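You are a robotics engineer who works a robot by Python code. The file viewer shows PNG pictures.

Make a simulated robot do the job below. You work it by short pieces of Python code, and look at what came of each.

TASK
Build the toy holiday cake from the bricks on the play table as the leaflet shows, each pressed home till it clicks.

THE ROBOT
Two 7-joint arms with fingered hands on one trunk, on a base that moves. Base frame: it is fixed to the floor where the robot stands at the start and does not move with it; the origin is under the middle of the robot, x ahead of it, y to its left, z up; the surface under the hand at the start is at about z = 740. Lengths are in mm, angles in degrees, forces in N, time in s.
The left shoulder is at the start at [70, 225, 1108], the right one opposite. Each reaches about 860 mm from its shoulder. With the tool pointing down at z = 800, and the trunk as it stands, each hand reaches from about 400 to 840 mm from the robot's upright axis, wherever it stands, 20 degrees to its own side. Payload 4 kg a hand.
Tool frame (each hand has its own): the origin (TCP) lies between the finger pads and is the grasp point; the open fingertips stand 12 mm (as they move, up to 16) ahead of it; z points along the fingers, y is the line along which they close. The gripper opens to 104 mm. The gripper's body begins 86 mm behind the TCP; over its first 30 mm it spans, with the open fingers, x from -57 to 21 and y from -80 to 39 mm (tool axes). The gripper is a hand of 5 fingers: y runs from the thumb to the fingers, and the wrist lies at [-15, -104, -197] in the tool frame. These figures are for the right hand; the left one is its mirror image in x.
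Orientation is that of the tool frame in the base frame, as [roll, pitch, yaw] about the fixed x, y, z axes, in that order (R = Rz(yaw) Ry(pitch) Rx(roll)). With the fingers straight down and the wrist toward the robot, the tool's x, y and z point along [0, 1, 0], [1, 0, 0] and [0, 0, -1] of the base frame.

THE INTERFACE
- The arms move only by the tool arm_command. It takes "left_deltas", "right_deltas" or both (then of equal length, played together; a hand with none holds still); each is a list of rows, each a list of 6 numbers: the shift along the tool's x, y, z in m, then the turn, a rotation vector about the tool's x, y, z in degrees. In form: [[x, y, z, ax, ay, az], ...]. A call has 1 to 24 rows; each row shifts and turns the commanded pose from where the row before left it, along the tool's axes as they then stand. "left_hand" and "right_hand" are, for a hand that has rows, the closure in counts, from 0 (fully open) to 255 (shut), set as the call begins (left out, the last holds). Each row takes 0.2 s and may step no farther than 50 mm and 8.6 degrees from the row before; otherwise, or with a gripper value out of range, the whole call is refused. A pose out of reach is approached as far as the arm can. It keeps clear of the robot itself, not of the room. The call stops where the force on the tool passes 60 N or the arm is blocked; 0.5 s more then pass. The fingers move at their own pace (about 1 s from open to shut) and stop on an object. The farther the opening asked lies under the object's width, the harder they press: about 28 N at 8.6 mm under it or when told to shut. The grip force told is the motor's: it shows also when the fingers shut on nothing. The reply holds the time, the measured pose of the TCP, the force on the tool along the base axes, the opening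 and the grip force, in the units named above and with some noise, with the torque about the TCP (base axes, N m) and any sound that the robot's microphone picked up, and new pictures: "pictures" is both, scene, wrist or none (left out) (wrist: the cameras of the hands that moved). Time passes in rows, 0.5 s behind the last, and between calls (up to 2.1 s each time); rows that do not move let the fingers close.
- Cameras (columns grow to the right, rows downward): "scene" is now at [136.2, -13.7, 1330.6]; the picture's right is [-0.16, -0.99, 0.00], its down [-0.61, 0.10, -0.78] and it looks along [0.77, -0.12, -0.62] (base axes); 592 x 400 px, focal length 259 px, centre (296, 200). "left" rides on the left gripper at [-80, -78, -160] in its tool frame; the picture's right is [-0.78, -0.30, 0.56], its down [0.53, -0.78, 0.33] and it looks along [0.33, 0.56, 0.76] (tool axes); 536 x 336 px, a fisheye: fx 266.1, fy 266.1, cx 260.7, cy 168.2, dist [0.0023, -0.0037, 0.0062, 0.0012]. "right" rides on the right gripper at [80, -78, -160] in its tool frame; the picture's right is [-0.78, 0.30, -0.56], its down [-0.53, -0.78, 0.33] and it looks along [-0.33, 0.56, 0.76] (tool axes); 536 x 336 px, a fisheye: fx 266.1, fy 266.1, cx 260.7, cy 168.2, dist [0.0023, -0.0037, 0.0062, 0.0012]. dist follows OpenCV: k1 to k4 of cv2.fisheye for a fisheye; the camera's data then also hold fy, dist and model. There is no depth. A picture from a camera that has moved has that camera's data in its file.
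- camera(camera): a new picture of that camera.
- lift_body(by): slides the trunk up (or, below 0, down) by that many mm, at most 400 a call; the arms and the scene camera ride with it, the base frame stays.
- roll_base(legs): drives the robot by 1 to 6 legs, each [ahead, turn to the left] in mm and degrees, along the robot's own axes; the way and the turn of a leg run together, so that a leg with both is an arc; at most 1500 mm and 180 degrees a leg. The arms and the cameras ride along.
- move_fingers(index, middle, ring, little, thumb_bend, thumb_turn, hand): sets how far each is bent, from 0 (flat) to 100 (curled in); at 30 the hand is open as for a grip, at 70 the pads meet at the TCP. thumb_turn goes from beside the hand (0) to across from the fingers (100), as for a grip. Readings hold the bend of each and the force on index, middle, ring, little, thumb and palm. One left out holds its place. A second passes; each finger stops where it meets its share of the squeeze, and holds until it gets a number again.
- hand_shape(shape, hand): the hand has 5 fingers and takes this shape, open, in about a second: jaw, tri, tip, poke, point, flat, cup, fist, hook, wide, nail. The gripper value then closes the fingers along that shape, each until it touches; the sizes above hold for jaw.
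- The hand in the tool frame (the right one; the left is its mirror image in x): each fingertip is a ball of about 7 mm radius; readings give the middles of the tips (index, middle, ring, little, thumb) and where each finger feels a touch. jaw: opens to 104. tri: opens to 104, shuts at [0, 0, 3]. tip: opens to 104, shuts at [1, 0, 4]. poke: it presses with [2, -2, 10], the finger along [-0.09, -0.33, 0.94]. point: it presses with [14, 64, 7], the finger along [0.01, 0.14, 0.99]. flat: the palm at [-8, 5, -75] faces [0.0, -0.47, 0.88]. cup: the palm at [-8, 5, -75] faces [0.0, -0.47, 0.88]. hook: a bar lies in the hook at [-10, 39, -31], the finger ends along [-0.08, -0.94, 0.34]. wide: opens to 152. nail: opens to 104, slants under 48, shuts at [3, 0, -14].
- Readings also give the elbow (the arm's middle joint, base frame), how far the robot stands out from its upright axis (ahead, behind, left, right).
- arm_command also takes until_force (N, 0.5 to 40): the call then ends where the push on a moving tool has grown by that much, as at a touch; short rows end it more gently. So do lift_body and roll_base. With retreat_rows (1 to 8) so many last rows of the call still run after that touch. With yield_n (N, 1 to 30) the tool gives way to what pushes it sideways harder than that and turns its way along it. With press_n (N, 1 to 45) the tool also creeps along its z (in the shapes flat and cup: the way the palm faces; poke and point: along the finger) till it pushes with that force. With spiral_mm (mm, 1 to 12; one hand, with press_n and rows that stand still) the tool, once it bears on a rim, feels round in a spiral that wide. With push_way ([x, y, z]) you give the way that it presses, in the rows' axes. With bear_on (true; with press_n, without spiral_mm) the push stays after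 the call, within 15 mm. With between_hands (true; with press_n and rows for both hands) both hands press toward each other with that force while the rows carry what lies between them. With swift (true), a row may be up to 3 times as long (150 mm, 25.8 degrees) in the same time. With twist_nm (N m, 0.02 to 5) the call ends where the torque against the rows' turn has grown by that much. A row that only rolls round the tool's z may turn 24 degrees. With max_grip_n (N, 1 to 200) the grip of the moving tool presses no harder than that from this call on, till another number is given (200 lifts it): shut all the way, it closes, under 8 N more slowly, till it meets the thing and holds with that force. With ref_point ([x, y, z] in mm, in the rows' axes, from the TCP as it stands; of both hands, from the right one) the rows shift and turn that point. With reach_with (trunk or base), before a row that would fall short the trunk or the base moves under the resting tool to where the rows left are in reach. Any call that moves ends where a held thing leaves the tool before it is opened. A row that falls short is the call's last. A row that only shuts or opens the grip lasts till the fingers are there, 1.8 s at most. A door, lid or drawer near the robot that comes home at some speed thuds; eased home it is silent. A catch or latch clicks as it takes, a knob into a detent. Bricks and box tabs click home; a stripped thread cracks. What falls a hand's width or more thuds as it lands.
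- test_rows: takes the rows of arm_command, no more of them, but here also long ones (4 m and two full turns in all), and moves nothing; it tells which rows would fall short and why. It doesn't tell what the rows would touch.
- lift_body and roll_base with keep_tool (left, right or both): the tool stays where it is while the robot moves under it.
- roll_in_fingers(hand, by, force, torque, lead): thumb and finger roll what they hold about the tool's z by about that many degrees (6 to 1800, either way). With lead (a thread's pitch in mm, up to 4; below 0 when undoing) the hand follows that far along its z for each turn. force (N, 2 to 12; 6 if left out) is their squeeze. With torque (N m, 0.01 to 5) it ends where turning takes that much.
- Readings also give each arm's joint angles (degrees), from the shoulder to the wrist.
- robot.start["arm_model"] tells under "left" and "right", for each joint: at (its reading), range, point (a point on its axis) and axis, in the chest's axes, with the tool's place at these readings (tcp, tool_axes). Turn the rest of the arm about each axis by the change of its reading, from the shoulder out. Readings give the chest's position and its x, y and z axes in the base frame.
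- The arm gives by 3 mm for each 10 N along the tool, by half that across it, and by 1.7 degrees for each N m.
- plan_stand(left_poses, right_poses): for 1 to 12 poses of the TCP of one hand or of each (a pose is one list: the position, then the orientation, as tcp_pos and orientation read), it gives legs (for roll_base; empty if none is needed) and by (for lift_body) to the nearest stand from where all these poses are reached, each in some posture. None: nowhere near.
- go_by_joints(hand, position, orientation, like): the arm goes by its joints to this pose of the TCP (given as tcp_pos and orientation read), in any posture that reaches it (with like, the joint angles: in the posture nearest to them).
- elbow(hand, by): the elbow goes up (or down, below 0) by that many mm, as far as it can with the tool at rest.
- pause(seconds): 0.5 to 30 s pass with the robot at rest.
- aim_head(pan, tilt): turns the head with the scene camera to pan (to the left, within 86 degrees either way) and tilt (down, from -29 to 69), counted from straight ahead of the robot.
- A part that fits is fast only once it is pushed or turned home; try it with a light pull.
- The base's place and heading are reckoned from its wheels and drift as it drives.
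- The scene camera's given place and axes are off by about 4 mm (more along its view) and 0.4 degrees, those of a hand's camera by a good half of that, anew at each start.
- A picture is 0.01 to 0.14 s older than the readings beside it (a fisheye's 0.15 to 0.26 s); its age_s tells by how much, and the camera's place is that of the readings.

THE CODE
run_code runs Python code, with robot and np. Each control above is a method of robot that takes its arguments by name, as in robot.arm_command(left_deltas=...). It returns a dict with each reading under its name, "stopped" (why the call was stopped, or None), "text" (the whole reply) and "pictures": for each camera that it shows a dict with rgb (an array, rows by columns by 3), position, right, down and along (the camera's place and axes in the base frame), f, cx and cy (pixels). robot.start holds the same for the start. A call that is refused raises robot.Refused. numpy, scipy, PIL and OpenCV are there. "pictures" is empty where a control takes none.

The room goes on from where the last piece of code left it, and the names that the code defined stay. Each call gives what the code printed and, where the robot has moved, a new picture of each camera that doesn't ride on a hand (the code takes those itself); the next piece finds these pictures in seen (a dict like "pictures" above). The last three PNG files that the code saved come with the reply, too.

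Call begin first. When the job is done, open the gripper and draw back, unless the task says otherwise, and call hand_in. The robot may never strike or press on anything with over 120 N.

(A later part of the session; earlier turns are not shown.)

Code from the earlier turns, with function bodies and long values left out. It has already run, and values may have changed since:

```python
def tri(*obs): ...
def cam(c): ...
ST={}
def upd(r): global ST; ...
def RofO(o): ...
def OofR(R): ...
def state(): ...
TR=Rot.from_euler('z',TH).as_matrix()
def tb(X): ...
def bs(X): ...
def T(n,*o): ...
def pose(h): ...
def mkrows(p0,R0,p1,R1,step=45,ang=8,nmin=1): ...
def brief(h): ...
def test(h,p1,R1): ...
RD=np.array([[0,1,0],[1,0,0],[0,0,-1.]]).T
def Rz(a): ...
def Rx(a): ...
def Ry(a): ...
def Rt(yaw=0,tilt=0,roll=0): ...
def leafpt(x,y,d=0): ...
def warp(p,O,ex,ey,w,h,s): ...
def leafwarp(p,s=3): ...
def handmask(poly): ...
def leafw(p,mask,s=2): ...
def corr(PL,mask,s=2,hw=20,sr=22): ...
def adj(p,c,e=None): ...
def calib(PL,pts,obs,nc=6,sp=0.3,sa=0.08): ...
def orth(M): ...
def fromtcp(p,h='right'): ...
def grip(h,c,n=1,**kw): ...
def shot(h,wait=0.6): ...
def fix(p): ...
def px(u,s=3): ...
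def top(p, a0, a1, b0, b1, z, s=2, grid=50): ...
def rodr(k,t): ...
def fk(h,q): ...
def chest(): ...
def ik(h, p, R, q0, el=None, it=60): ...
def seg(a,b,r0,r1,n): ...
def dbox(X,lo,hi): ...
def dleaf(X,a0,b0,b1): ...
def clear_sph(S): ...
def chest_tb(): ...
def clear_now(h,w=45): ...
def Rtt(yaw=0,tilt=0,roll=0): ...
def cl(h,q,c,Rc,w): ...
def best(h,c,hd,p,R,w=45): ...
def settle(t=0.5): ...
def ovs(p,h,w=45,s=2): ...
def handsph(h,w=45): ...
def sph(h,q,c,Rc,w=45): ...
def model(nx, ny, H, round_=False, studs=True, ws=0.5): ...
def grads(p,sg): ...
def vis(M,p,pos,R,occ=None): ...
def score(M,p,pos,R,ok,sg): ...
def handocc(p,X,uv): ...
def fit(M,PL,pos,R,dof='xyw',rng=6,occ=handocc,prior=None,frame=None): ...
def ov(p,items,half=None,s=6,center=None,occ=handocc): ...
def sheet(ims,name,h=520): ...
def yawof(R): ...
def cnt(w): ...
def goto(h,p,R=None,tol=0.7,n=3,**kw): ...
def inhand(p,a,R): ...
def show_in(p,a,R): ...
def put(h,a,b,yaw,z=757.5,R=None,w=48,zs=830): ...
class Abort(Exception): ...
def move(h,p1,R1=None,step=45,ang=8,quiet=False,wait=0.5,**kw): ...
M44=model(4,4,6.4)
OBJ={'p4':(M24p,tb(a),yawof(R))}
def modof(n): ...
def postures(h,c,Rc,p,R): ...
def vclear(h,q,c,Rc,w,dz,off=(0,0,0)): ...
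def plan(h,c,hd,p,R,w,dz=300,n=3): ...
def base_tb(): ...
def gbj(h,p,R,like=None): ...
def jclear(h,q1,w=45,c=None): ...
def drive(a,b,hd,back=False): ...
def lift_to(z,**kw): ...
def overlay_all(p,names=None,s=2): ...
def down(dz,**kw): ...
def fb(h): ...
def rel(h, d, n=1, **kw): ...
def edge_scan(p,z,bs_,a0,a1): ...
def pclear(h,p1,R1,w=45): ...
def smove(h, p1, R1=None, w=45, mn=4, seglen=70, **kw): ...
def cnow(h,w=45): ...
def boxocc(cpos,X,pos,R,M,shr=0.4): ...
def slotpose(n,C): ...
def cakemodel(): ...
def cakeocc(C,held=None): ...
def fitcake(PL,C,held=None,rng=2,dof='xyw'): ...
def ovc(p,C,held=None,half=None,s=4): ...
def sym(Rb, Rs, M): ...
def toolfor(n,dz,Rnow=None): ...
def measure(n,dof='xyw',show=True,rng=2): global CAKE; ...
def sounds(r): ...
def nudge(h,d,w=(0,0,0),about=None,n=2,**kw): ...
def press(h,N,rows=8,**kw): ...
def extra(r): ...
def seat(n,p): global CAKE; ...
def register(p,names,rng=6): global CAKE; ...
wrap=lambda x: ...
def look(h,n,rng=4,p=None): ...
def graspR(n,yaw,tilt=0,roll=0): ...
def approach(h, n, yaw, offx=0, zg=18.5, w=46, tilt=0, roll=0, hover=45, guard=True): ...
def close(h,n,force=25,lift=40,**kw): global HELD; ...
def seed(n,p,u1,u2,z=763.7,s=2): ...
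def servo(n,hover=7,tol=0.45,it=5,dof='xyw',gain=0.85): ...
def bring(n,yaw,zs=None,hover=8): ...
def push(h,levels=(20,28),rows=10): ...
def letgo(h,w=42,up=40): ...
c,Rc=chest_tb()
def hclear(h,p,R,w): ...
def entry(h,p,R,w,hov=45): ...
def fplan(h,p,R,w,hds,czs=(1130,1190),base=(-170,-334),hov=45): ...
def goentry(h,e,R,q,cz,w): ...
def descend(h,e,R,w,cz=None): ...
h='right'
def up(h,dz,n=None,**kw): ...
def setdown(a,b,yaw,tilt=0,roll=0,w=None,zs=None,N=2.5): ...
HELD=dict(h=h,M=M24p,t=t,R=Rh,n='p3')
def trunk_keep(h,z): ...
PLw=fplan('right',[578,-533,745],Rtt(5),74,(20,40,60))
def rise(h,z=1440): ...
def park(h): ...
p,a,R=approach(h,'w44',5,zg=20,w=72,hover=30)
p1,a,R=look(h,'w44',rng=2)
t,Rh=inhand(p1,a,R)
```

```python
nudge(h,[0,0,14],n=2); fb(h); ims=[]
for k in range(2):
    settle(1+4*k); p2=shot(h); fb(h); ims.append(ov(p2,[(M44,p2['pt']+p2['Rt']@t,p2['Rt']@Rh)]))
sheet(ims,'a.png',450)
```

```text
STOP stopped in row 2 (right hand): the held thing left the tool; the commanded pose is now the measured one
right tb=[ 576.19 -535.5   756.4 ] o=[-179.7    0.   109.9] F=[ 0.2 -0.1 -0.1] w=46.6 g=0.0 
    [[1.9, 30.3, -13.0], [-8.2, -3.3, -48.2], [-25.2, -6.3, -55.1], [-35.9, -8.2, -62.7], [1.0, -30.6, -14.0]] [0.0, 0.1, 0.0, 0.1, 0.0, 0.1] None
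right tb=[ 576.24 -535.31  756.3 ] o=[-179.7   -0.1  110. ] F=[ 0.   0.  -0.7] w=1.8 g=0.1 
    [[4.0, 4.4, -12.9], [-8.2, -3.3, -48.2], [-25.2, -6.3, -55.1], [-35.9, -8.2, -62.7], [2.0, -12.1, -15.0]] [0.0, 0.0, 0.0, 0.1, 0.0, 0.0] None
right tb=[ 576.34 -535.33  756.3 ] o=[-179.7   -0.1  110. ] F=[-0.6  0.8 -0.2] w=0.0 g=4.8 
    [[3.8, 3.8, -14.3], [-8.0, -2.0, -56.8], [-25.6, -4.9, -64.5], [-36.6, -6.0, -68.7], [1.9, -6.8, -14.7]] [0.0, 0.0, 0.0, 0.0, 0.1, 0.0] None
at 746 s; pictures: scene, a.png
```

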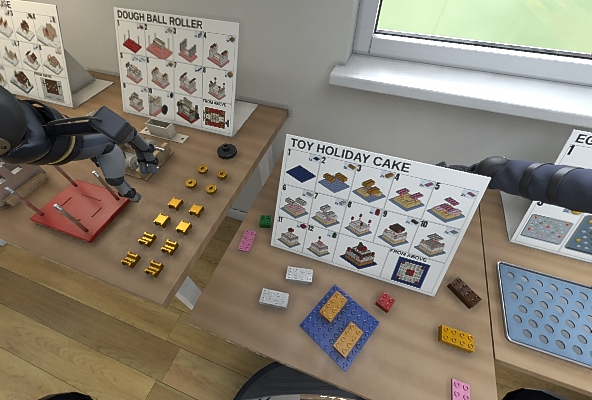

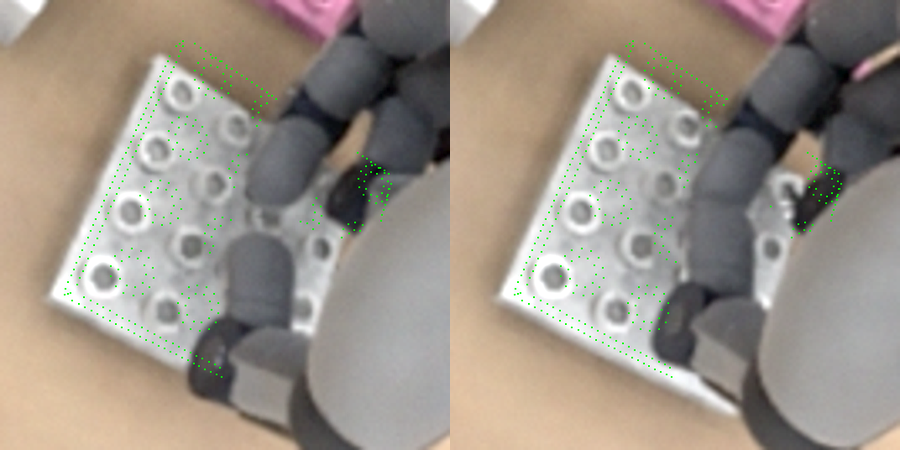

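```python
def tipmid(h): return np.mean(np.array(ST[h+'_fingertips'])[[0,4]],0)
def studpick(h,n,yaw,w0=20,N=5,pn=3):
    grip(h,cnt(w0),3,max_grip_n=N); tm=np.array([2.4 if h=='right' else -2.4,-0.6,-14.3]); M=OBJ[n][0]
    p,a,R=look(h,n,rng=3); Rg=graspR(n,yaw); zt=M['H']+4.5+7.5
    move(h,a+[0,0,zt+6]-Rg@tm,Rg,step=8)
    for i in range(3):
        p,a,R=look(h,n,rng=1.5); d=a+[0,0,zt+3]-(p['pt']+p['Rt']@tm); dw=wrap(yawof(graspR(n,yaw))-yawof(p['Rt']))
        if np.linalg.norm(d[:2])<0.7 and i>0: break
        nudge(h,d,[0,0,dw])
    nudge(h,[0,0,-10],n=8,until_force=2.5); press(h,pn,6); fb(h)
    p0,a,R=look(h,n,rng=1.5); show_in(p0,a,R)
    upd(robot.arm_command(**{h+'_deltas':[[0]*6]*6,h+'_hand':255},max_grip_n=N,press_n=pn)); fb(h)
    p1,a,R=look(h,n,rng=1.5); show_in(p1,a,R); t,Rh=inhand(p1,a,R)
    HELD.update(h=h,M=M,t=t,R=Rh,n=n)
    return ov(p1,[(M,a,R)],half=55,s=5)
def heldcheck(dof='xyuvw'):
    h=HELD['h']; M=HELD['M']; p=shot(h); b=fit(M,[p],p['pt']+p['Rt']@HELD['t'],p['Rt']@HELD['R'],dof if M['nx']>1 else 'xy',rng=1.5); show_in(p,*b[:2])
    print('  w',ST[h+'_grip_width'],ST[h+'_finger forces'],'sc',round(b[2],1)); return ov(p,[(M,*b[:2])],half=55,s=5)
up(h,12); print(cnow(h,30))
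ims=[studpick(h,'w44',5)]
nudge(h,[0,0,14],n=3); ims.append(heldcheck()); settle(5); ims.append(heldcheck()); sheet(ims,'a.png',500)
```

```text
(31.1, 'leaf', 36)
w44 [ 575.99 -532.69] 5.7 moved [-0.21  0.44] sc 6.9
w44 [ 574.78 -533.47] 5.6 moved [-1.21 -0.78] sc 6.5
w44 [ 575.87 -534.09] 5.8 moved [ 1.09 -0.62] sc 6.1
w44 [ 575.81 -533.57] 5.9 moved [-0.06  0.52] sc 6.1
STOP stopped in row 7 (right hand): the force on the tool changed by as much as was asked; the commanded pose now l
right tb=[ 576.48 -535.99  741.8 ] o=[-179.9   -0.1  110.4] F=[-0.8  0.3  1.7] w=20.6 g=0.0 
    [[3.2, 17.2, -13.8], [-7.6, -4.0, -47.5], [-24.9, -6.8, -55.0], [-35.4, -7.4, -61.8], [2.3, -17.9, -15.3]] [1.4, 0.0, 0.0, 0.0, 2.8, 0.0] [[2.2, 20.6, -8.3], None, None, None, [1.1, -23.6, -8.6]]
w44 [ 574.86 -532.88] 3.7 moved [-0.95  0.69] sc 5.9
in hand [ 2.94 -1.66  0.99] tilt x,y [0.15 0.09] yaw 2.1
right tb=[ 576.62 -536.23  741.8 ] o=[180.   -0.1 110.4] F=[-0.1 -0.5  3.5] w=15.4 g=4.9 
    [[2.8, 14.8, -12.7], [-8.4, -4.0, -55.9], [-23.9, -6.7, -62.3], [-35.6, -6.9, -69.6], [3.5, -16.9, -15.4]] [6.7, 0.0, 0.0, 0.1, 7.0, 0.0] [[4.4, 11.4, -7.1], None, None, None, [6.1, -14.7, -7.4]]
w44 [ 575.19 -532.81] 3.7 moved [0.33 0.07] sc 5.8
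in hand [ 3.23 -1.45  1.02] tilt x,y [0.15 0.11] yaw 2.09
in hand [ 3.33 -1.74  1.01] tilt x,y [ 1.36 -0.04] yaw 1.87
  w 14.5 [7.4, 0.0, 0.0, 0.0, 5.8, 0.1] sc 6.4
in hand [ 3.29 -1.73  1.01] tilt x,y [1.56 0.13] yaw 2.0
  w 14.5 [7.4, 0.1, 0.0, 0.0, 6.3, 0.0] sc 6.5
at 767 s; pictures: scene, a.png
```

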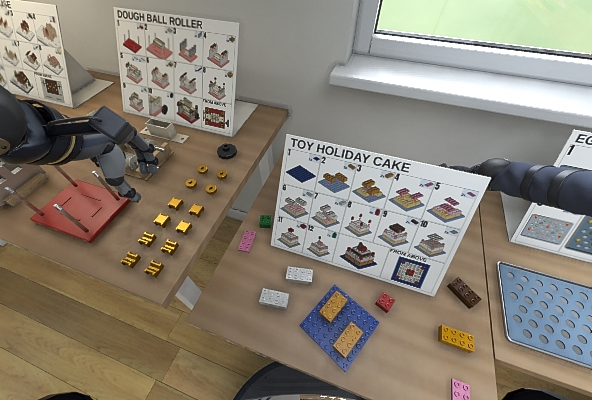

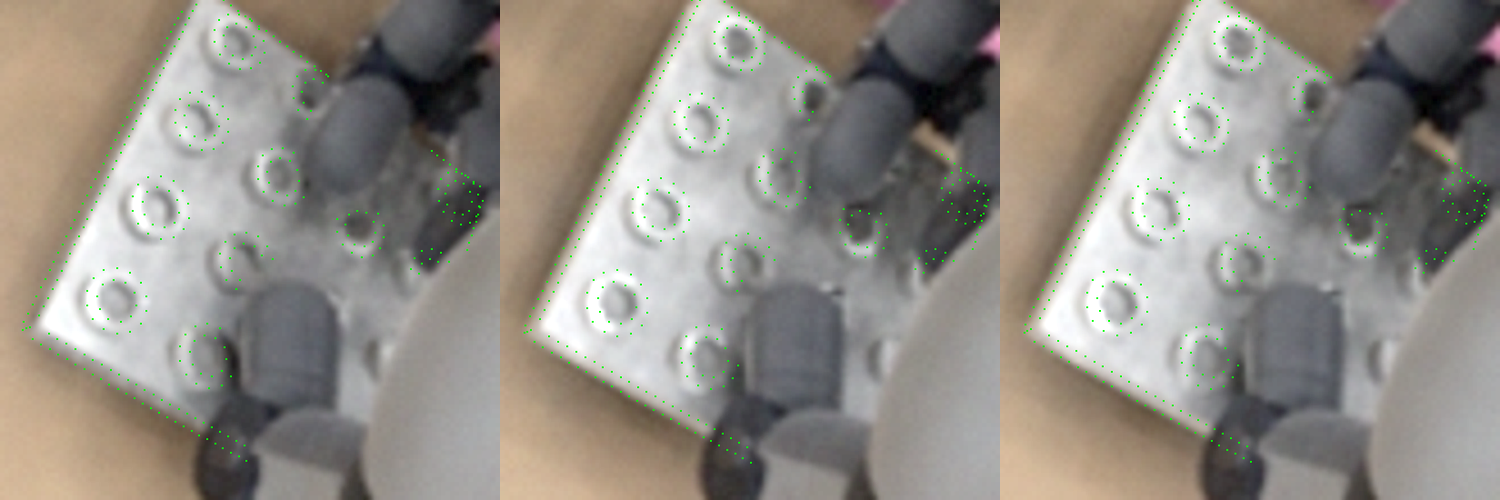

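```python
nudge(h,[0,0,45],n=8); settle()
print(pclear(h,bs([510,-595,805]),Rt(55),30))
smove(h,bs([540,-580,803]),Rt(25),w=30,step=15,ang=5)
smove(h,bs([490,-602,803]),Rt(68),w=30,step=15,ang=5); print(brief(h))
smove(h,bs([270,-610,803]),Rt(76),w=30,step=15); print(brief(h))
trunk_keep(h,1320); heldcheck(); print(brief(h))
print(test(h,bs([60,-482,745]),Rt(70))['text'].split('\n')[0])
```

```text
((12.6, 'leaf', 33, np.float64(0.0)), np.float64(0.0))
right tb=[ 490.51 -602.34  802.  ] o=[-179.6   -0.3  172.3] F=[-0.7 -0.1 -0.2] w=15.4 g=3.1 el=[ 188.79 -762.38 1128.  ] q=[ 72.9  71.2 -98.3  67.7 133.5 -47.8 -73.8] stop=None
right tb=[ 268.97 -610.56  803.7 ] o=[-179.8   -0.3 -179.2] F=[-0.2 -0.3 -0.2] w=15.4 g=3.3 el=[  45.37 -838.87 1184.2 ] q=[  63.5  101.8 -100.9  113.   125.3  -33.9  -76.1] stop=None
in hand [ 3.76 -2.01  1.02] tilt x,y [0.47 1.07] yaw 1.74
  w 15.4 [4.9, 0.0, 0.0, 0.1, 5.5, 0.1] sc 6.4
right tb=[ 269.69 -610.95  802.7 ] o=[-179.3   -0.1 -179.3] F=[-0.5 -0.8  0.2] w=15.4 g=3.0 el=[ 127.68 -802.99 1267.9 ] q=[  45.6   81.1 -105.3   92.2  162.9  -19.9 -117.7] stop=None
every row is in reach
at 786 s; pictures: scene
```

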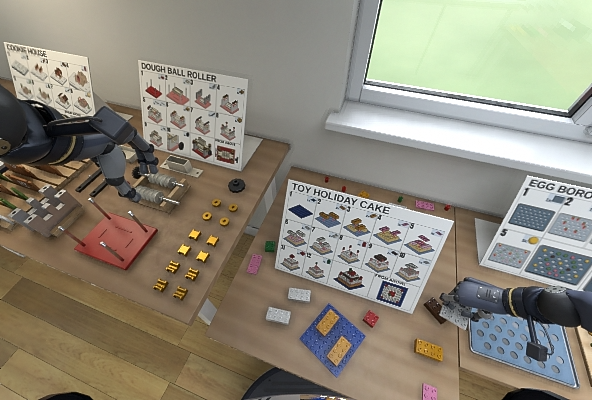

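```python
im=setdown(58,-487,88,w=20,zs=800); im.save('a.png'); print(brief(h))
x=OBJ['p2'][1]
for yw in (95.6,-84.4,5.6):
    for tilt,roll in ((0,0),(0,15),(0,-15),(0,25),(0,-25),(0,35),(0,-35),(-10,0),(-20,0)):
        R=Rtt(yw,tilt,roll); print(yw,tilt,roll,hclear('right',np.r_[x[:2],756]-R@np.array([2.4,0,-14.3]),R,40),end=' | ')
    print()
```

```text
STOP stopped in row 8 (right hand): the force on the tool changed by as much as was asked; the commanded pose now l
down at [  61.49 -486.    741.7 ] expected z 741.0 [-0.3, 0.2, 0.3]
w44 [  57.89 -485.68] 85.7 moved [-0.11  1.32] sc 7.8
right tb=[  60.9  -485.12  791.8 ] o=[ 179.9    0.  -167.4] F=[ 0.4 -0.1  0.2] w=19.3 g=0.0 el=[ 133.5  -784.36 1222.7 ] q=[  35.5   72.3 -117.7  119.4  138.7   15.9 -109.7] stop=None
95.6 0 0 (-30.3, 'wall', 29) | 95.6 0 15 (-76.7, 'wall', 29) | 95.6 0 -15 (-9.6, 'wall', 18) | 95.6 0 25 (-105.5, 'wall', 29) | 95.6 0 -25 (-2.4, 'wall', 18) | 95.6 0 35 (-131.4, 'wall', 29) | 95.6 0 -35 (5.8, 'wall', 18) | 95.6 -10 0 (-33.2, 'wall', 29) | 95.6 -20 0 (-35.7, 'wall', 29) | 
-84.4 0 0 (-61.6, 'wall', 33) | -84.4 0 15 (-18.7, 'wall', 33) | -84.4 0 -15 (-98.9, 'wall', 33) | -84.4 0 25 (11.6, 'wall', 33) | -84.4 0 -25 (-119.4, 'wall', 33) | -84.4 0 35 (20.4, 'wall', 0) | -84.4 0 -35 (-135.6, 'wall', 33) | -84.4 -10 0 (-59.1, 'wall', 33) | -84.4 -20 0 (-56.9, 'wall', 33) | 
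5.6 0 0 (-14.9, 'wall', 8) | 5.6 0 15 (-15.3, 'wall', 8) | 5.6 0 -15 (-14.4, 'wall', 8) | 5.6 0 25 (-15.5, 'wall', 8) | 5.6 0 -25 (-14.1, 'wall', 8) | 5.6 0 35 (-15.7, 'wall', 8) | 5.6 0 -35 (-13.7, 'wall', 8) | 5.6 -10 0 (-11.2, 'wall', 8) | 5.6 -20 0 (-6.3, 'wall', 8) |
at 800 s; pictures: scene, a.png
```

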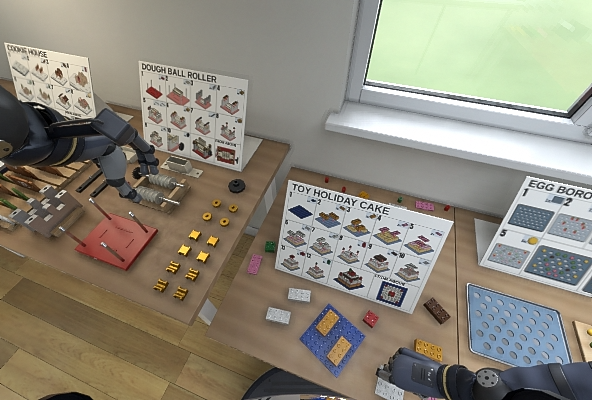

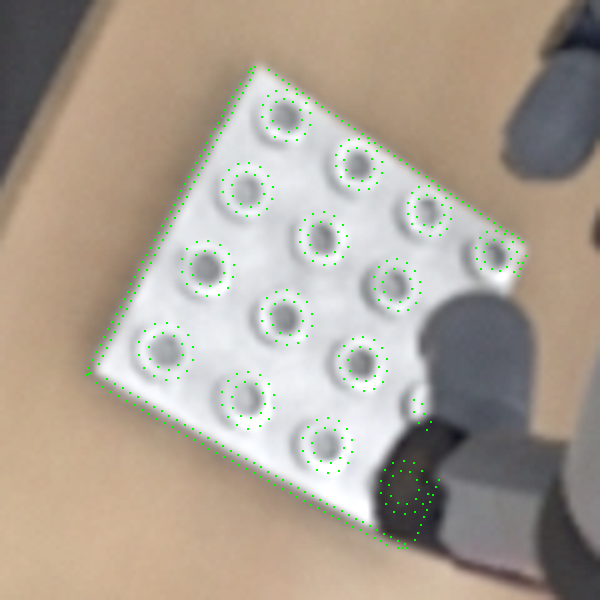

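```python
move(h,pose(h)[0]+[0,0,60]); rise(h); move(h,bs([150,-540,1100]),Rt(70)); park(h)
upd(robot.hand_shape(shape='point',hand=h)); print(ST[h+'_fingertips'])
goentry(h,PLw[0],Rtt(5),[84,58,-118,80,50,-32,69],1165,74)
descend(h,np.array([548,-540,800.]),Rtt(5),100)
p,a,R=look(h,'p2'); overlay_all(p).save('a.png'); print(ST[h+'_fingertips'],brief(h))
```

```text
Traceback (most recent call last):
  File "code94", line 2, in <module>
    move(h,pose(h)[0]+[0,0,60]); rise(h); move(h,bs([150,-540,1100]),Rt(70)); park(h)
                                          ~~~~^^^^^^^^^^^^^^^^^^^^^^^^^^^^^^
  File "code30", line 20, in move
    raise Abort(f"off {e:.1f} mm {ea:.1f} deg; {r['text'].splitlines()[-1]}; {brief(h)}")
Abort: off 134.0 mm 14.7 deg; head pan, tilt: [0.1, 52.1]; right tb=[  78.94 -497.51  994.6 ] o=[ 179.9    0.  -170.6] F=[ 0.6 -0.5  0.4] w=19.3 g=0.0 el=[ 106.43 -817.37 1415.1 ] q=[  61.5   87.  -136.   133.6  165.    13.2 -133.9] stop=None
at 805 s; pictures: scene
```

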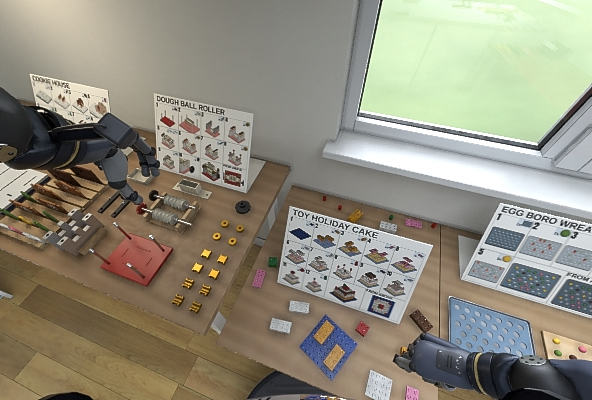

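```python
park(h)
upd(robot.hand_shape(shape='point',hand=h)); print(ST[h+'_fingertips'])
goentry(h,PLw[0],Rtt(5),[84,58,-118,80,50,-32,69],1165,74)
descend(h,np.array([548,-540,800.]),Rtt(5),100)
p,a,R=look(h,'p2'); overlay_all(p).save('a.png'); print(ST[h+'_fingertips'],brief(h))
```

```text
park path (221.1, 'gus2_3', 16)
[[14.2, 64.4, 0.0], [-8.9, -7.2, -54.6], [-26.5, -9.8, -57.7], [-38.1, -11.2, -59.9], [19.5, 33.3, -27.2]]
entry [ 548. -533. 1069.] [  87.   61. -119.   83.   53.  -34.   65.] 0.0 (61.5, 'sill', 6)
right tb=[ 548.94 -534.14 1068.5 ] o=[180.    0.  109.8] F=[ 0.  -0.5 -0.5] w=0.1 g=0.0 el=[ 234.89 -719.89 1426.  ] q=[  86.9   61.1 -118.3   82.7   53.1  -34.3   64.7] stop=None
descent (16.4, 'sill', 8) (154.3, 'lpins', 16)
p2 [ 657.42 -533.44] 96.1 moved [-2.37  0.21] sc 6.0
[[14.1, 62.6, 0.2], [-10.0, -7.6, -57.0], [-24.4, -10.3, -62.9], [-37.3, -9.9, -67.3], [18.1, 29.7, -26.4]] right tb=[ 547.08 -538.09  800.7 ] o=[180.    0.  109.8] F=[ 0.1 -0.1 -0.5] w=0.1 g=0.1 el=[ 230.52 -720.4  1157.4 ] q=[  88.8   61.6 -120.6   83.1   53.8  -33.4   64.6] stop=None
at 822 s; pictures: scene, a.png
```

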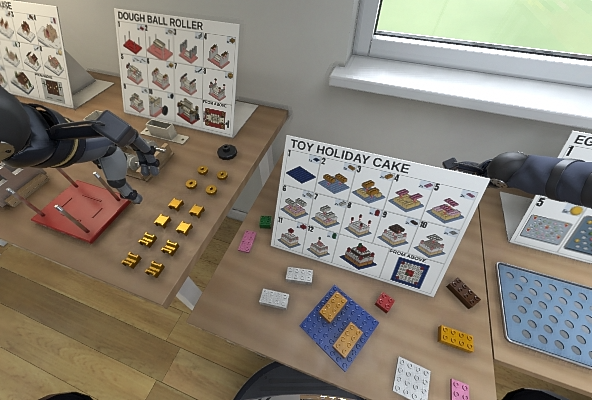

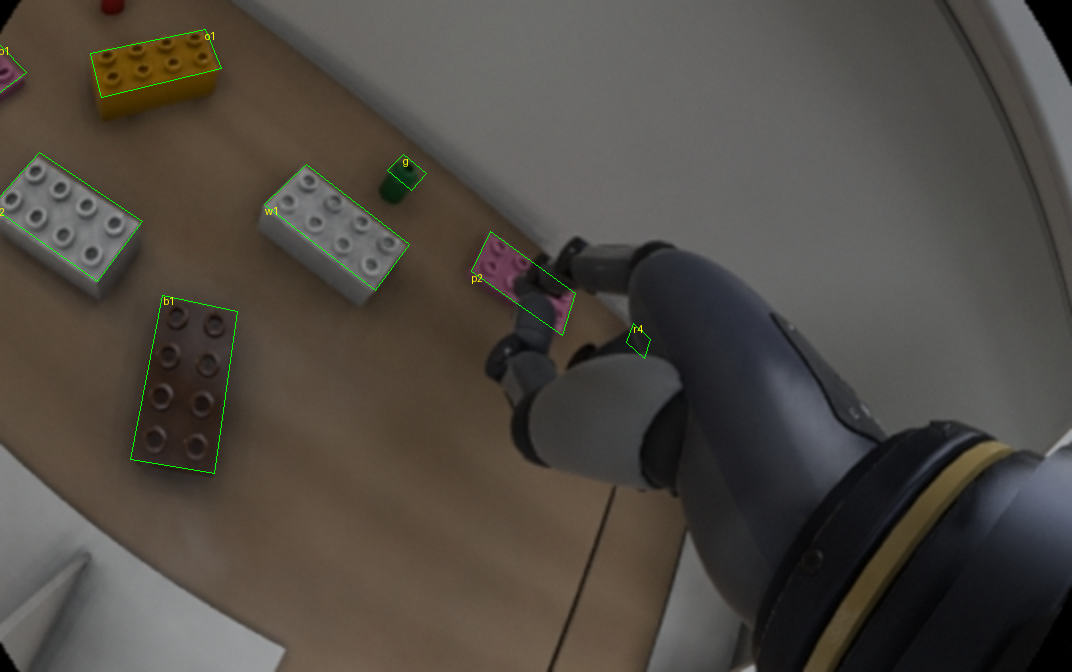

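```python
tip=np.array([14.1,62.8,0.2]); Rg=Rt(5)
smove(h,a+[0,0,32]-Rg@tip,Rg,w=105,step=12)
p,a,R=look(h,'p2',rng=2); nudge(h,a+[0,0,22]-(p['pt']+p['Rt']@tip),n=3)
nudge(h,[0,0,-12],n=8,until_force=2.5); fb(h)
print(pclear(h,pose(h)[0]+TR@np.array([-62,-8,0]),Rg,100))
nudge(h,TR@np.array([-62,-8,0]),n=16,press_n=3); fb(h)
nudge(h,[0,0,40],n=6); M,x,y=OBJ['p2']; OBJ['p2']=(M,x+[-62,-8,0],y)
move(h,bs([570,-560,800]),Rg); upd(robot.hand_shape(shape='nail',hand=h)); grip(h,cnt(20),2)
p,a,R=look(h,'p2',rng=7.5); overlay_all(p).save('a.png')
```

```text
p2 [ 658.45 -533.65] 95.9 moved [ 1.04 -0.21] sc 5.3
STOP stopped in row 8 (right hand): the force on the tool changed by as much as was asked; the commanded pose now l
right tb=[ 595.35 -554.69  751.1 ] o=[179.6  -0.1 109.5] F=[1.6 0.  1.8] w=0.1 g=0.0 
    [[14.1, 62.6, 0.2], [-10.0, -7.6, -57.0], [-24.4, -10.3, -62.9], [-37.3, -9.9, -67.3], [18.1, 29.7, -26.4]] [2.0, 0.1, 0.0, 0.1, 0.1, 0.0] [[12.6, 61.7, 3.8], None, None, None, None]
((40.3, 'leaf', 29, np.float64(0.0)), np.float64(0.0))
right tb=[ 535.62 -563.62  749.6 ] o=[179.   -0.2 109.3] F=[2.3 0.6 4.2] w=0.1 g=0.0 
    [[14.1, 62.6, 0.2], [-10.0, -7.6, -57.0], [-24.4, -10.3, -62.9], [-37.3, -9.9, -67.3], [18.1, 29.7, -26.4]] [5.2, 0.1, 0.0, 0.1, 0.0, 0.0] [[14.3, 60.6, 4.8], None, None, None, None]
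p2 [ 591.93 -544.16] 96.5 moved [-4.52 -2.5 ] sc 5.7
at 838 s; pictures: scene, a.png
```

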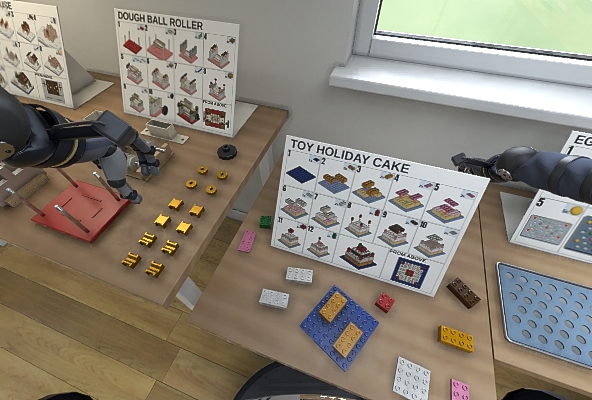

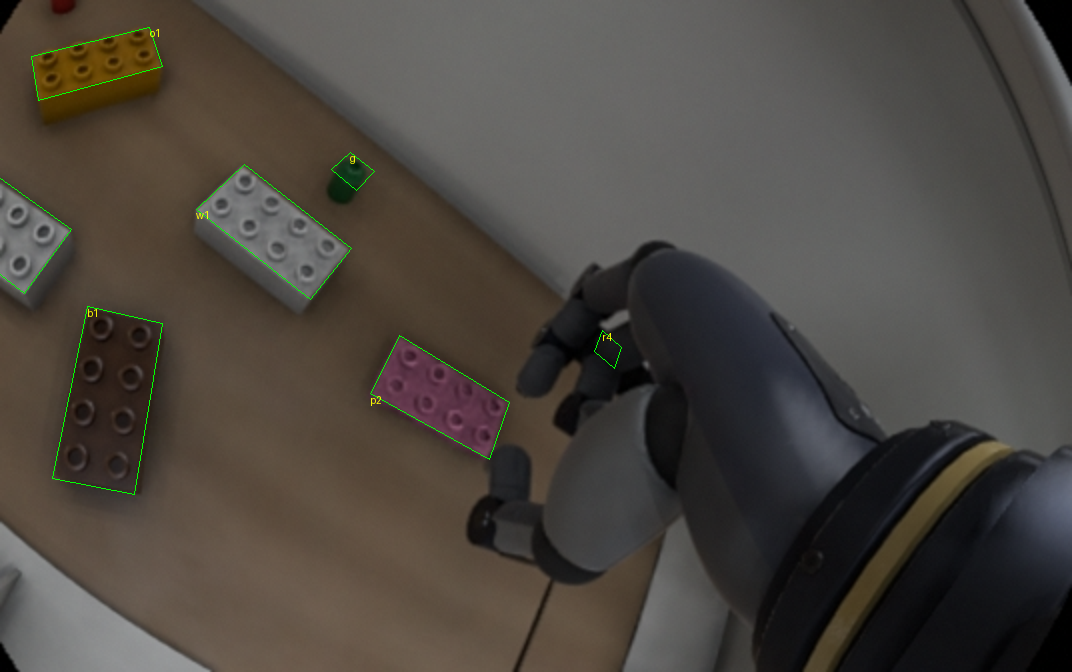

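```python
ims=[studpick(h,'p2',6,w0=20)]
nudge(h,[0,0,14],n=3); ims.append(heldcheck()); settle(3); ims.append(heldcheck()); sheet(ims,'a.png',450)
```

```text
p2 [ 591.97 -544.13] 96.5 moved [0.04 0.02] sc 5.8
p2 [ 590.99 -544.8 ] 95.7 moved [-0.98 -0.66] sc 5.3
p2 [ 591.81 -544.68] 95.8 moved [0.81 0.12] sc 5.6
right tb=[ 592.54 -547.65  739.1 ] o=[179.8  -0.1 110.3] F=[ 1.2 -0.3  3.3] w=20.4 g=0.1 
    [[2.8, 16.7, -13.6], [-9.0, -4.0, -47.1], [-25.0, -7.0, -55.0], [-37.5, -8.7, -61.4], [3.9, -17.9, -15.1]] [3.6, 0.1, 0.1, 0.0, 0.1, 0.0] [[5.2, 14.2, -7.4], None, None, None, None]
p2 [ 591.3  -544.75] 95.7 moved [-0.5  -0.06] sc 5.0
in hand [ 2.43 -1.38 -0.52] tilt x,y [0.16 0.23] yaw -0.04
right tb=[ 592.1  -547.74  739.2 ] o=[179.8  -0.1 110.5] F=[0.  0.3 2.7] w=17.6 g=5.0 
    [[3.0, 15.8, -13.7], [-9.1, -2.9, -56.1], [-24.5, -5.5, -64.1], [-37.3, -6.0, -69.8], [2.6, -16.4, -15.4]] [8.3, 0.0, 0.1, 0.0, 5.2, 0.0] [[5.2, 12.1, -7.8], None, None, None, [8.2, -12.0, -8.1]]
p2 [ 591.56 -544.52] 96.9 moved [0.26 0.22] sc 5.2
in hand [ 2.63 -0.62 -0.51] tilt x,y [0.08 0.19] yaw -1.06
in hand [ 2.12 -1.08 -0.52] tilt x,y [2.56 2.81] yaw 0.4
  w 16.3 [6.0, 0.0, 0.0, 0.0, 3.7, 0.0] sc 5.2
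in hand [ 2.29 -1.03 -0.52] tilt x,y [2.18 2.95] yaw 0.06
  w 16.3 [6.0, 0.0, 0.1, 0.1, 3.7, 0.0] sc 5.2
at 855 s; pictures: scene, a.png
```

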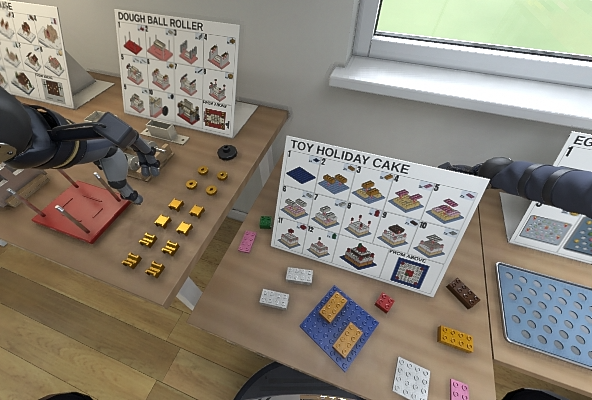

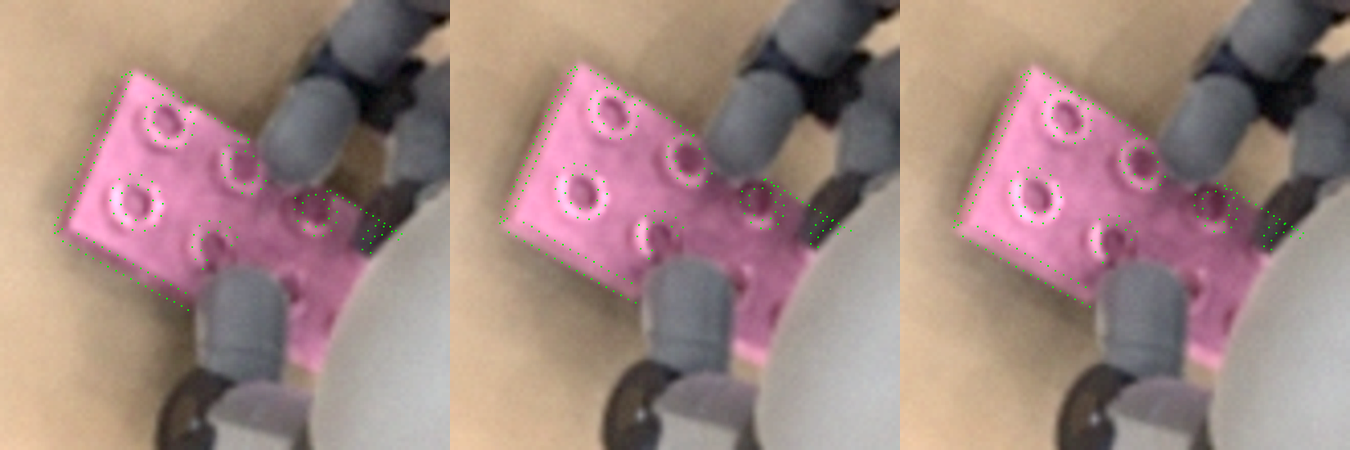

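```python
def channel_out():
    smove(h,bs([540,-580,803]),Rt(25),w=30,step=15,ang=5)
    smove(h,bs([490,-602,803]),Rt(68),w=30,step=15,ang=5)
    smove(h,bs([270,-610,803]),Rt(76),w=30,step=15)
    trunk_keep(h,1320)
nudge(h,[0,0,45],n=8); settle(); channel_out(); heldcheck(); print(brief(h))
im=setdown(140,-482,88,w=21,zs=800); im.save('a.png'); print(brief(h))
for n,yw,z,w_ in (('w1',1,757,44),('b1',118,757,44),('b1',-62,757,44),('w2',99,757,76),('p1',90,742,36),('p4',97,742,36),('o1',-26,757,76)):
    print(n,yw); globals()['PL_'+n+str(yw).replace('-','m')]=fplan('right',np.r_[OBJ[n][1][:2],z],Rtt(yw),w_,(20,40,60),czs=(1150,))
```

```text
in hand [ 3.35 -2.02 -0.52] tilt x,y [2.06 2.66] yaw 2.8
  w 15.7 [4.6, 0.0, 0.0, 0.0, 4.4, 0.0] sc 5.8
right tb=[ 271.48 -609.67  803.4 ] o=[-179.8    0.1 -179.1] F=[ 0.2 -1.  -0.6] w=15.7 g=2.6 el=[ 125.77 -804.35 1266.7 ] q=[  42.4   80.6 -102.    91.3  163.5  -20.4 -118.8] stop=None
STOP stopped in row 8 (right hand): the force on the tool changed by as much as was asked; the commanded pose now l
down at [ 142.04 -480.47  739.7 ] expected z 739.5 [0.0, 0.2, 0.6]
p2 [ 138.49 -482.71] 176.4 moved [-1.51 -0.71] sc 6.6
right tb=[ 141.58 -482.21  792.3 ] o=[-179.9   -0.1 -167.3] F=[0.4 1.7 0.8] w=21.0 g=0.1 el=[ 183.74 -760.74 1245.4 ] q=[  62.1   68.1 -136.1  113.2  129.     8.6  -87.9] stop=None
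w1 1
entry [ 570. -437.  802.] 11.3 hand at goal (44.3, 'wall', 8)
  hd 60 cz 1150 (11.3, 'sill', 8) [ -3 115 -62 101  19 -20 134] margin 33
  hd 40 cz 1150 (6.6, 'leaf', 37) [ 113   78 -145   95   47  -42   84] margin 2
  hd 20 cz 1150 (-0.8, 'leaf', 37) [ 104   38 -145   79   62  -32   87] margin 2
b1 118
entry [ 501. -430.  802.] 30.7 hand at goal (35.9, 'sill', 29)
  hd 60 cz 1150 (30.7, 'sill', 29) [  68  103 -106   72  -30   67   64] margin 31
  hd 40 cz 1150 (30.7, 'sill', 29) [  99   72 -135   66  151  -66 -111] margin 6
  hd 20 cz 1150 (3.9, 'leaf', 38) [  87   36 -125   43  -24   74   69] margin 22
b1 -62
entry [ 501. -430.  802.] -0.0 hand at goal (16.6, 'leaf', 29)
  hd 60 cz 1150 (-9.2, 'leaf', 36) [-22 115 -34 108  72 -60 152] margin 18
  hd 40 cz 1150 (-23.2, 'leaf', 36) [  97   66 -127   97   63  -87  141] margin 19
  hd 20 cz 1150 (-32.5, 'leaf', 36) [  90   34 -118   79   66  -87  133] margin 28
w2 99
entry [ 520. -342.  802.] 25.2 hand at goal (35.2, 'gus2_2', 33)
  hd 60 cz 1150 (25.4, 'leaf', 33) [  81  101 -112   80  -39   51   92] margin 25
  hd 40 cz 1150 (24.0, 'leaf', 38) [  98   66 -133   71  151  -48  -88] margin 7
  hd 20 cz 1150 (5.2, 'leaf', 38) [  94   26 -145   47    0   55   80] margin 2
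p1 90
entry [ 528. -232.  787.] 18.6 hand at goal (55.8, 'leaf', 33)
  hd 60 cz 1150 (15.9, 'leaf', 39) [ 38  89 -67  81 134 -37 -66] margin 26
  hd 40 cz 1150 (18.8, 'leaf', 33) [  97   51 -138   67  -19   34  101] margin 9
  hd 20 cz 1150 (-23.8, 'leaf', 38) [  86   14 -134   35  -10   49   98] margin 13
p4 97
entry [232. -35. 787.] -2.1 hand at goal (13.8, 'ltab', 5)
  hd 20 cz 1150 (-2.1, 'ltab', 8) [  85    5 -114   82   86  -28    4] margin 26
  hd 40 cz 1150 (-2.1, 'ltab', 8) [  85   32 -114  102   60  -31   30] margin 32
  hd 60 cz 1150 (-2.1, 'ltab', 8) [  90   61 -123  119   42  -31   48] margin 24
o1 -26
entry [ 547. -303.  802.] 7.5 hand at goal (30.1, 'wall', 2)
  hd 40 cz 1150 (3.2, 'leaf', 35) [  96   53 -126   89   56  -71  117] margin 21
  hd 60 cz 1150 (2.2, 'leaf', 35) [ 40  89 -67 103  45 -76 115] margin 42
  hd 20 cz 1150 (-12.6, 'leaf', 38) [ 100   11 -145   67   81  -54  112] margin 4
at 887 s; pictures: scene, a.png
```

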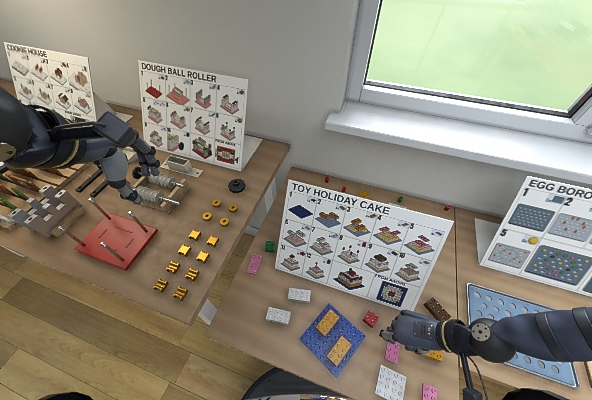

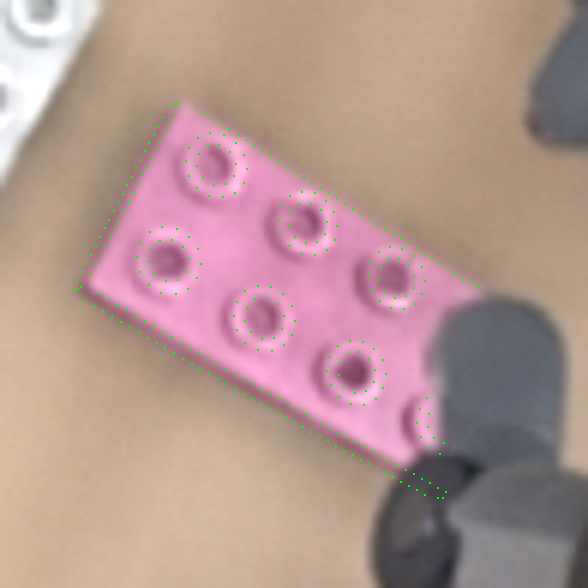

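```python
move(h,pose(h)[0]+[0,0,60]); rise(h); park(h)
upd(robot.hand_shape(shape='tri',hand=h)); grip(h,cnt(46),2,max_grip_n=20)
upd(robot.roll_base(legs=[[0,58-base_tb()[1]]])); settle(); print(base_tb()); upd(robot.aim_head(pan=-45,tilt=55))
c,Rc=chest_tb()
for r_ in plan(h,[c[0],c[1],1170],Rc,[542,-303,805],Rtt(88),46,dz=270,n=5): print(r_[0],r_[1].round())
```

```text
park path (159.4, 'gus2_3', 16)
(array([-174.37, -327.42]), np.float64(58.39200604063474))
(30.0, 'leaf', 33) [ 29.  93. -65.  78. 148. -39. -81.]
(30.0, 'leaf', 33) [  86.   93. -118.   78.  141.  -41.  -77.]
(30.0, 'leaf', 33) [ 101.   94. -132.   77.  -41.   41.  104.]
(30.0, 'leaf', 33) [ 102.   94. -133.   78.  139.  -41.  -75.]
at 902 s; pictures: scene
```

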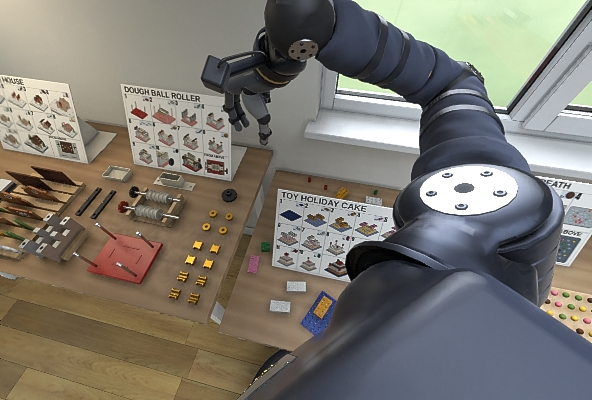

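```python
E=np.array([540,-303,805.])
goentry(h,E,Rtt(88),[70,93,-104,78,141,-41,-77],1165,46)
p=shot(h); register(p,['p1','o1','w2','b1','w1','r3','r2','w3','w4'],rng=7.5); overlay_all(p).save('b.png')
descend(h,E,Rtt(88),46); print(brief(h))
p,a,R=approach(h,'o1',64,zg=16,w=46); print(cnow(h))
ims=close(h,'o1',force=18); sheet(ims,'a.png',400); print(brief(h))
```

```text
entry [ 540. -303. 1079.] [  71.   94. -103.   79.  142.  -40.  -77.] 0.0 (100.3, 'sill', 6)
right tb=[ 539.56 -304.43 1079.1 ] o=[-179.8   -0.2 -167.3] F=[-0.4  0.   0.7] w=45.5 g=0.1 el=[ 337.85 -561.23 1442.1 ] q=[ 48.6  93.8 -82.9  78.6 145.1 -39.6 -78.6] stop=None
  p1 [-2.7  -5.63] 5.0;  o1 [-1.4 -5.6] 4.9;  w2 [-2.09 -5.49] 7.9;  b1 [-1.5  -5.06] 4.7;  w1 [-2.23 -5.79] 7.8;  r3 [-1.69 -7.16] 6.2;  r2 [-1.67 -5.83] 7.2;  w3 [ 0.42 -3.34] 7.0;  w4 [-0.39 -4.03] 6.9;
 reg dyaw -0.23 res [1.46 0.27 0.39 0.65 0.15 1.86 0.44 1.74 0.62]
descent (28.7, 'leaf', 33) (205.6, 'lpins', 1)
right tb=[ 541.05 -302.98  804.4 ] o=[ 179.9    0.3 -167.3] F=[ 0.  -0.9 -0.2] w=45.5 g=0.1 el=[ 340.46 -559.07 1169.1 ] q=[ 50.9  94.3 -85.9  79.  146.  -38.9 -80. ] stop=None
o1 [ 607.92 -301.82] -26.4 moved [1.13 1.39] sc 5.4
o1 [ 607.89 -302.89] -26.2 moved [-0.03 -1.07] sc 5.7
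o1 [ 607.44 -302.29] -26.2 moved [-0.45  0.6 ] sc 5.5
in hand [-0.07  0.37 15.93] tilt x,y [-0.02 -0.09] yaw 0.05
(25.1, 'sill', 29)
right tb=[ 607.84 -303.08  756.  ] o=[-179.9    0.   168.4] F=[ 0.4  0.1 -0.5] w=26.2 g=17.8 
    [[8.9, 19.5, 4.1], [-8.2, 18.9, 2.3], [-24.6, -5.6, -63.9], [-35.8, -5.9, -70.0], [0.8, -22.1, 3.2]] [9.1, 7.7, 0.0, 0.1, 16.7, 0.1] [[9.3, 14.9, 4.2], [-9.1, 15.3, 3.2], None, None, [-0.6, -16.7, 3.0]]
o1 [ 606.74 -304.55] -26.5 moved [-0.7  -2.27] sc 5.7
in hand [-0.33 -2.16 15.73] tilt x,y [-0.02 -0.09] yaw 0.37
in hand [-1.1  -2.49 15.73] tilt x,y [1.77 0.75] yaw 1.28
w 26.2 g 17.8 sc 5.276676284198895
right tb=[ 606.61 -302.25  795.4 ] o=[-179.9    0.   168.4] F=[-0.1  0.5 -1.1] w=26.2 g=17.8 el=[ 348.41 -541.09 1154.2 ] q=[ 48.   90.  -82.   71.3 137.3 -28.9 -54.3] stop=None
at 926 s; pictures: scene, b.png, a.png
```

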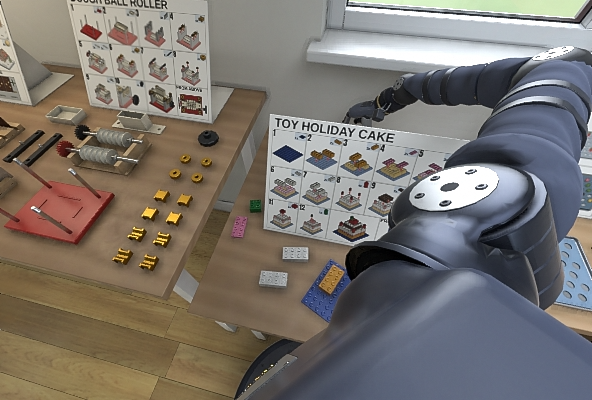

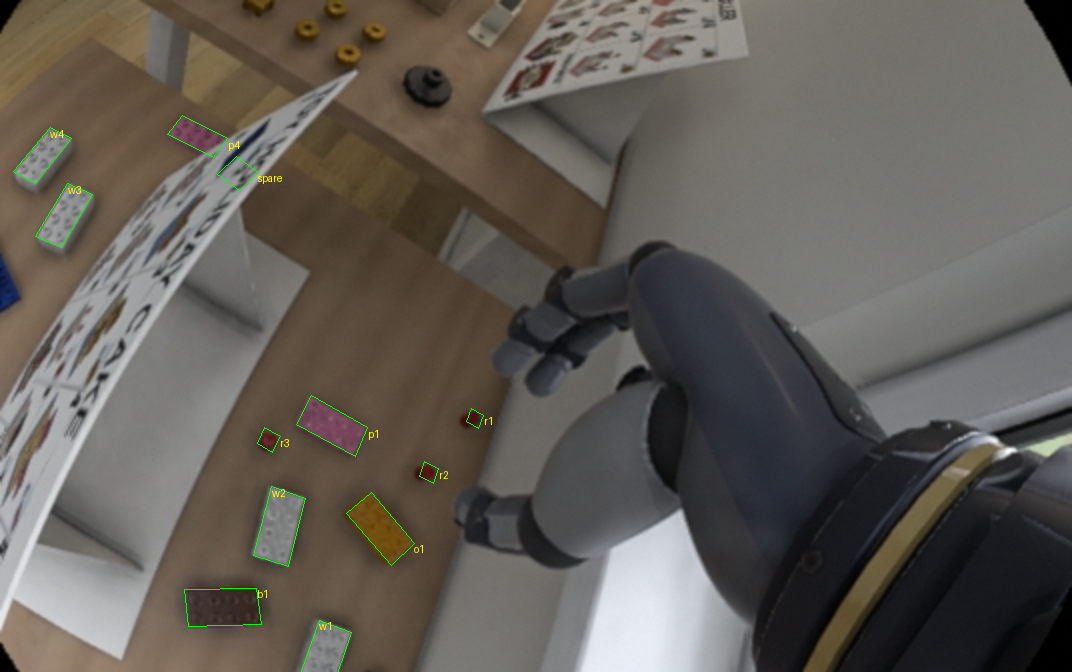

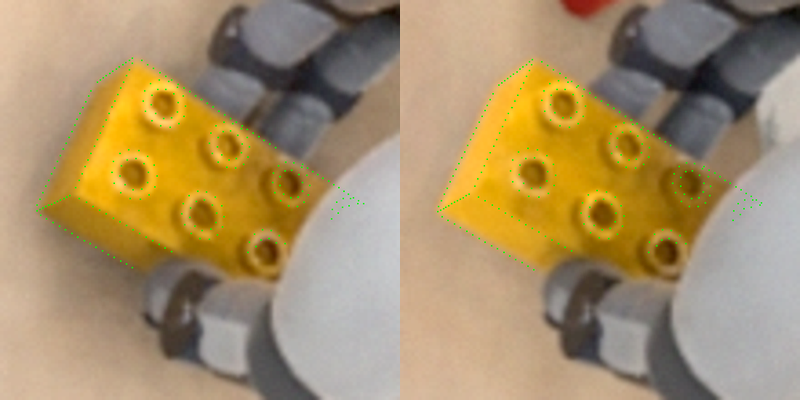

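```python
def tpath(h,pts):
    p0,R0=pose(h); rows=[]
    for x,R in pts:
        rows+=mkrows(p0,R0,bs(x),R,step=200,ang=40); p0,R0=bs(x),R
    return robot.test_rows(**{h+'_deltas':rows})['text'].split('\n')[0][:260]
smove(h,bs([542,-303,810]),Rt(85),w=32,step=20); rise(h); print(brief(h))
for yw in (90,70,50):
    print(yw,tpath(h,[([330,-110,1080],Rt(75)),([200,-60,980],Rt(yw)),([125,-70,850],Rt(yw))]))
```

```text
right tb=[ 541.78 -302.55 1084.5 ] o=[ 179.9    0.  -170.6] F=[-0.7  0.4 -0.2] w=25.6 g=18.0 el=[ 336.13 -561.47 1444.7 ] q=[ 47.6  95.6 -82.3  80.6 145.3 -37.1 -76. ] stop=None
90 every row is in reach
70 every row is in reach
50 every row is in reach
at 932 s; pictures: scene
```

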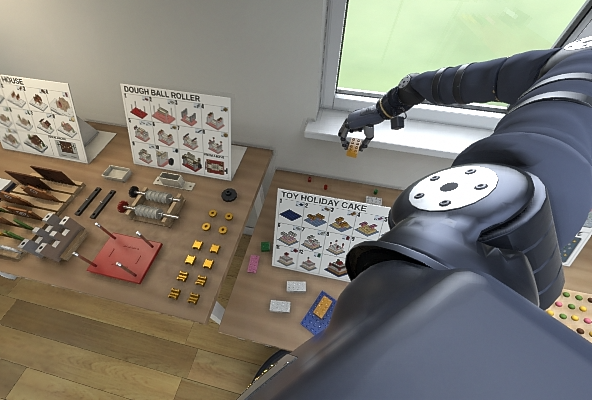

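```python
def over_to_left(yw,w=32):
    smove(h,bs([330,-130,1084]),Rt(70),w=w,step=20,seglen=130,mn=20)
    smove(h,bs([190,-90,980]),Rt(yw),w=w,step=20,seglen=130,mn=20)
for yw in (30,10): print(yw,tpath(h,[([330,-130,1080],Rt(70)),([190,-90,980],Rt(yw)),([125,-75,900],Rt(yw))]))
over_to_left(20); move(h,bs([125,-80,950]),Rt(20),step=20); print(brief(h)); down(120)
im=setdown(125,-80,20); print(brief(h)); im.save('a.png')
```

```text
30 every row is in reach
10 every row is in reach
right tb=[125.45 -81.36 948.  ] o=[180.    0.  124.6] F=[ 0.6 -0.3 -0.7] w=25.7 g=18.1 el=[ 240.85 -356.85 1166.5 ] q=[  23.    29.3  -76.6  112.9   -5.4 -104.3  110.6] stop=None
STOP stopped in row 8 (right hand): the force on the tool changed by as much as was asked; the commanded pose now l
down at [125.78 -78.87 756.6 ] expected z 755.7 [0.7, -0.2, 1.4]
o1 [122.   -78.04] -70.7 moved [-3.    1.96] sc 4.8
right tb=[124.89 -78.33 804.2 ] o=[-179.9    0.   124.6] F=[0.  0.6 0.7] w=44.6 g=0.1 el=[ 236.5  -360.48 1040.8 ] q=[  21.3   28.1  -76.3  108.3   -7.1 -100.5  110.8] stop=None
at 957 s; pictures: scene, a.png
```

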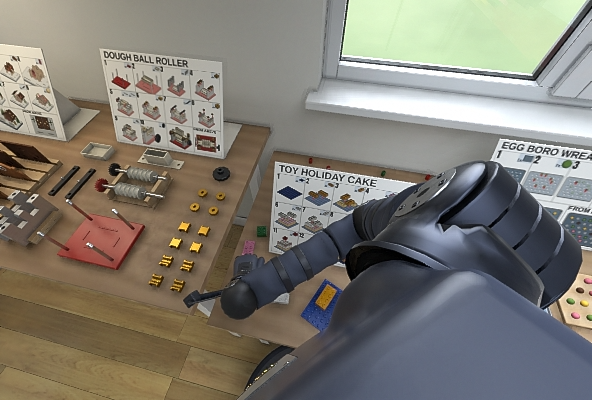

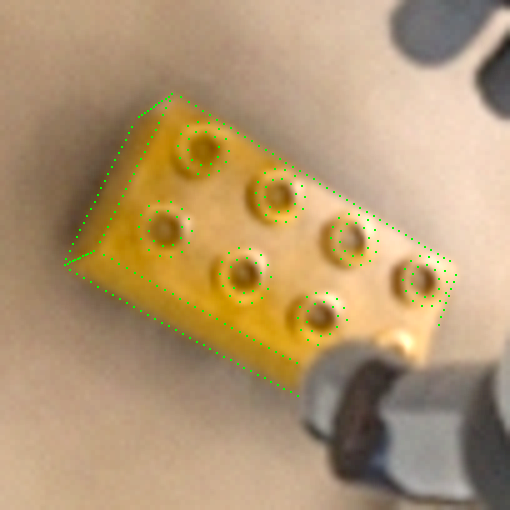

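```python
move(h,bs([130,-90,830]),Rt(20)); upd(robot.hand_shape(shape='nail',hand=h)); grip(h,cnt(20),2)
smove(h,bs([190,-90,800]),Rt(97),w=30,mn=10); print(brief(h))
p,a,R=look(h,'p4'); look(h,'spare',p=p,rng=6)
print(pclear(h,a+[0,0,30],Rt(97),36),pclear(h,a+[0,0,0],Rt(97),36))
smove(h,a+TR@np.array([2,-10,32]),Rt(97),w=30,step=10)
p,a,R=look(h,'p4'); overlay_all(p).save('a.png'); print(cnow(h,30))
```

```text
right tb=[189.88 -89.01 798.  ] o=[ 179.6    0.2 -158.4] F=[ 1.  -0.2 -0.1] w=20.0 g=0.0 el=[ 356.47 -407.46 1174.8 ] q=[ 43.4  56.5 -97.7 108.1   8.3 -29.   56.5] stop=None
p4 [236.23 -32.02] 11.6 moved [4.15 2.64] sc 4.3
spare [297.69 -59.31] -4.0 moved [-7.31 -4.31] sc -0.0
((4.2, 'ltab', 4, np.float64(0.0)), np.float64(0.0)) ((11.4, 'ltab', 5, np.float64(0.0)), np.float64(0.0))
p4 [232.62 -33.56] 6.4 moved [-3.6  -1.54] sc 5.6
(13.9, 'ltab', 4)
at 971 s; pictures: scene, a.png
```

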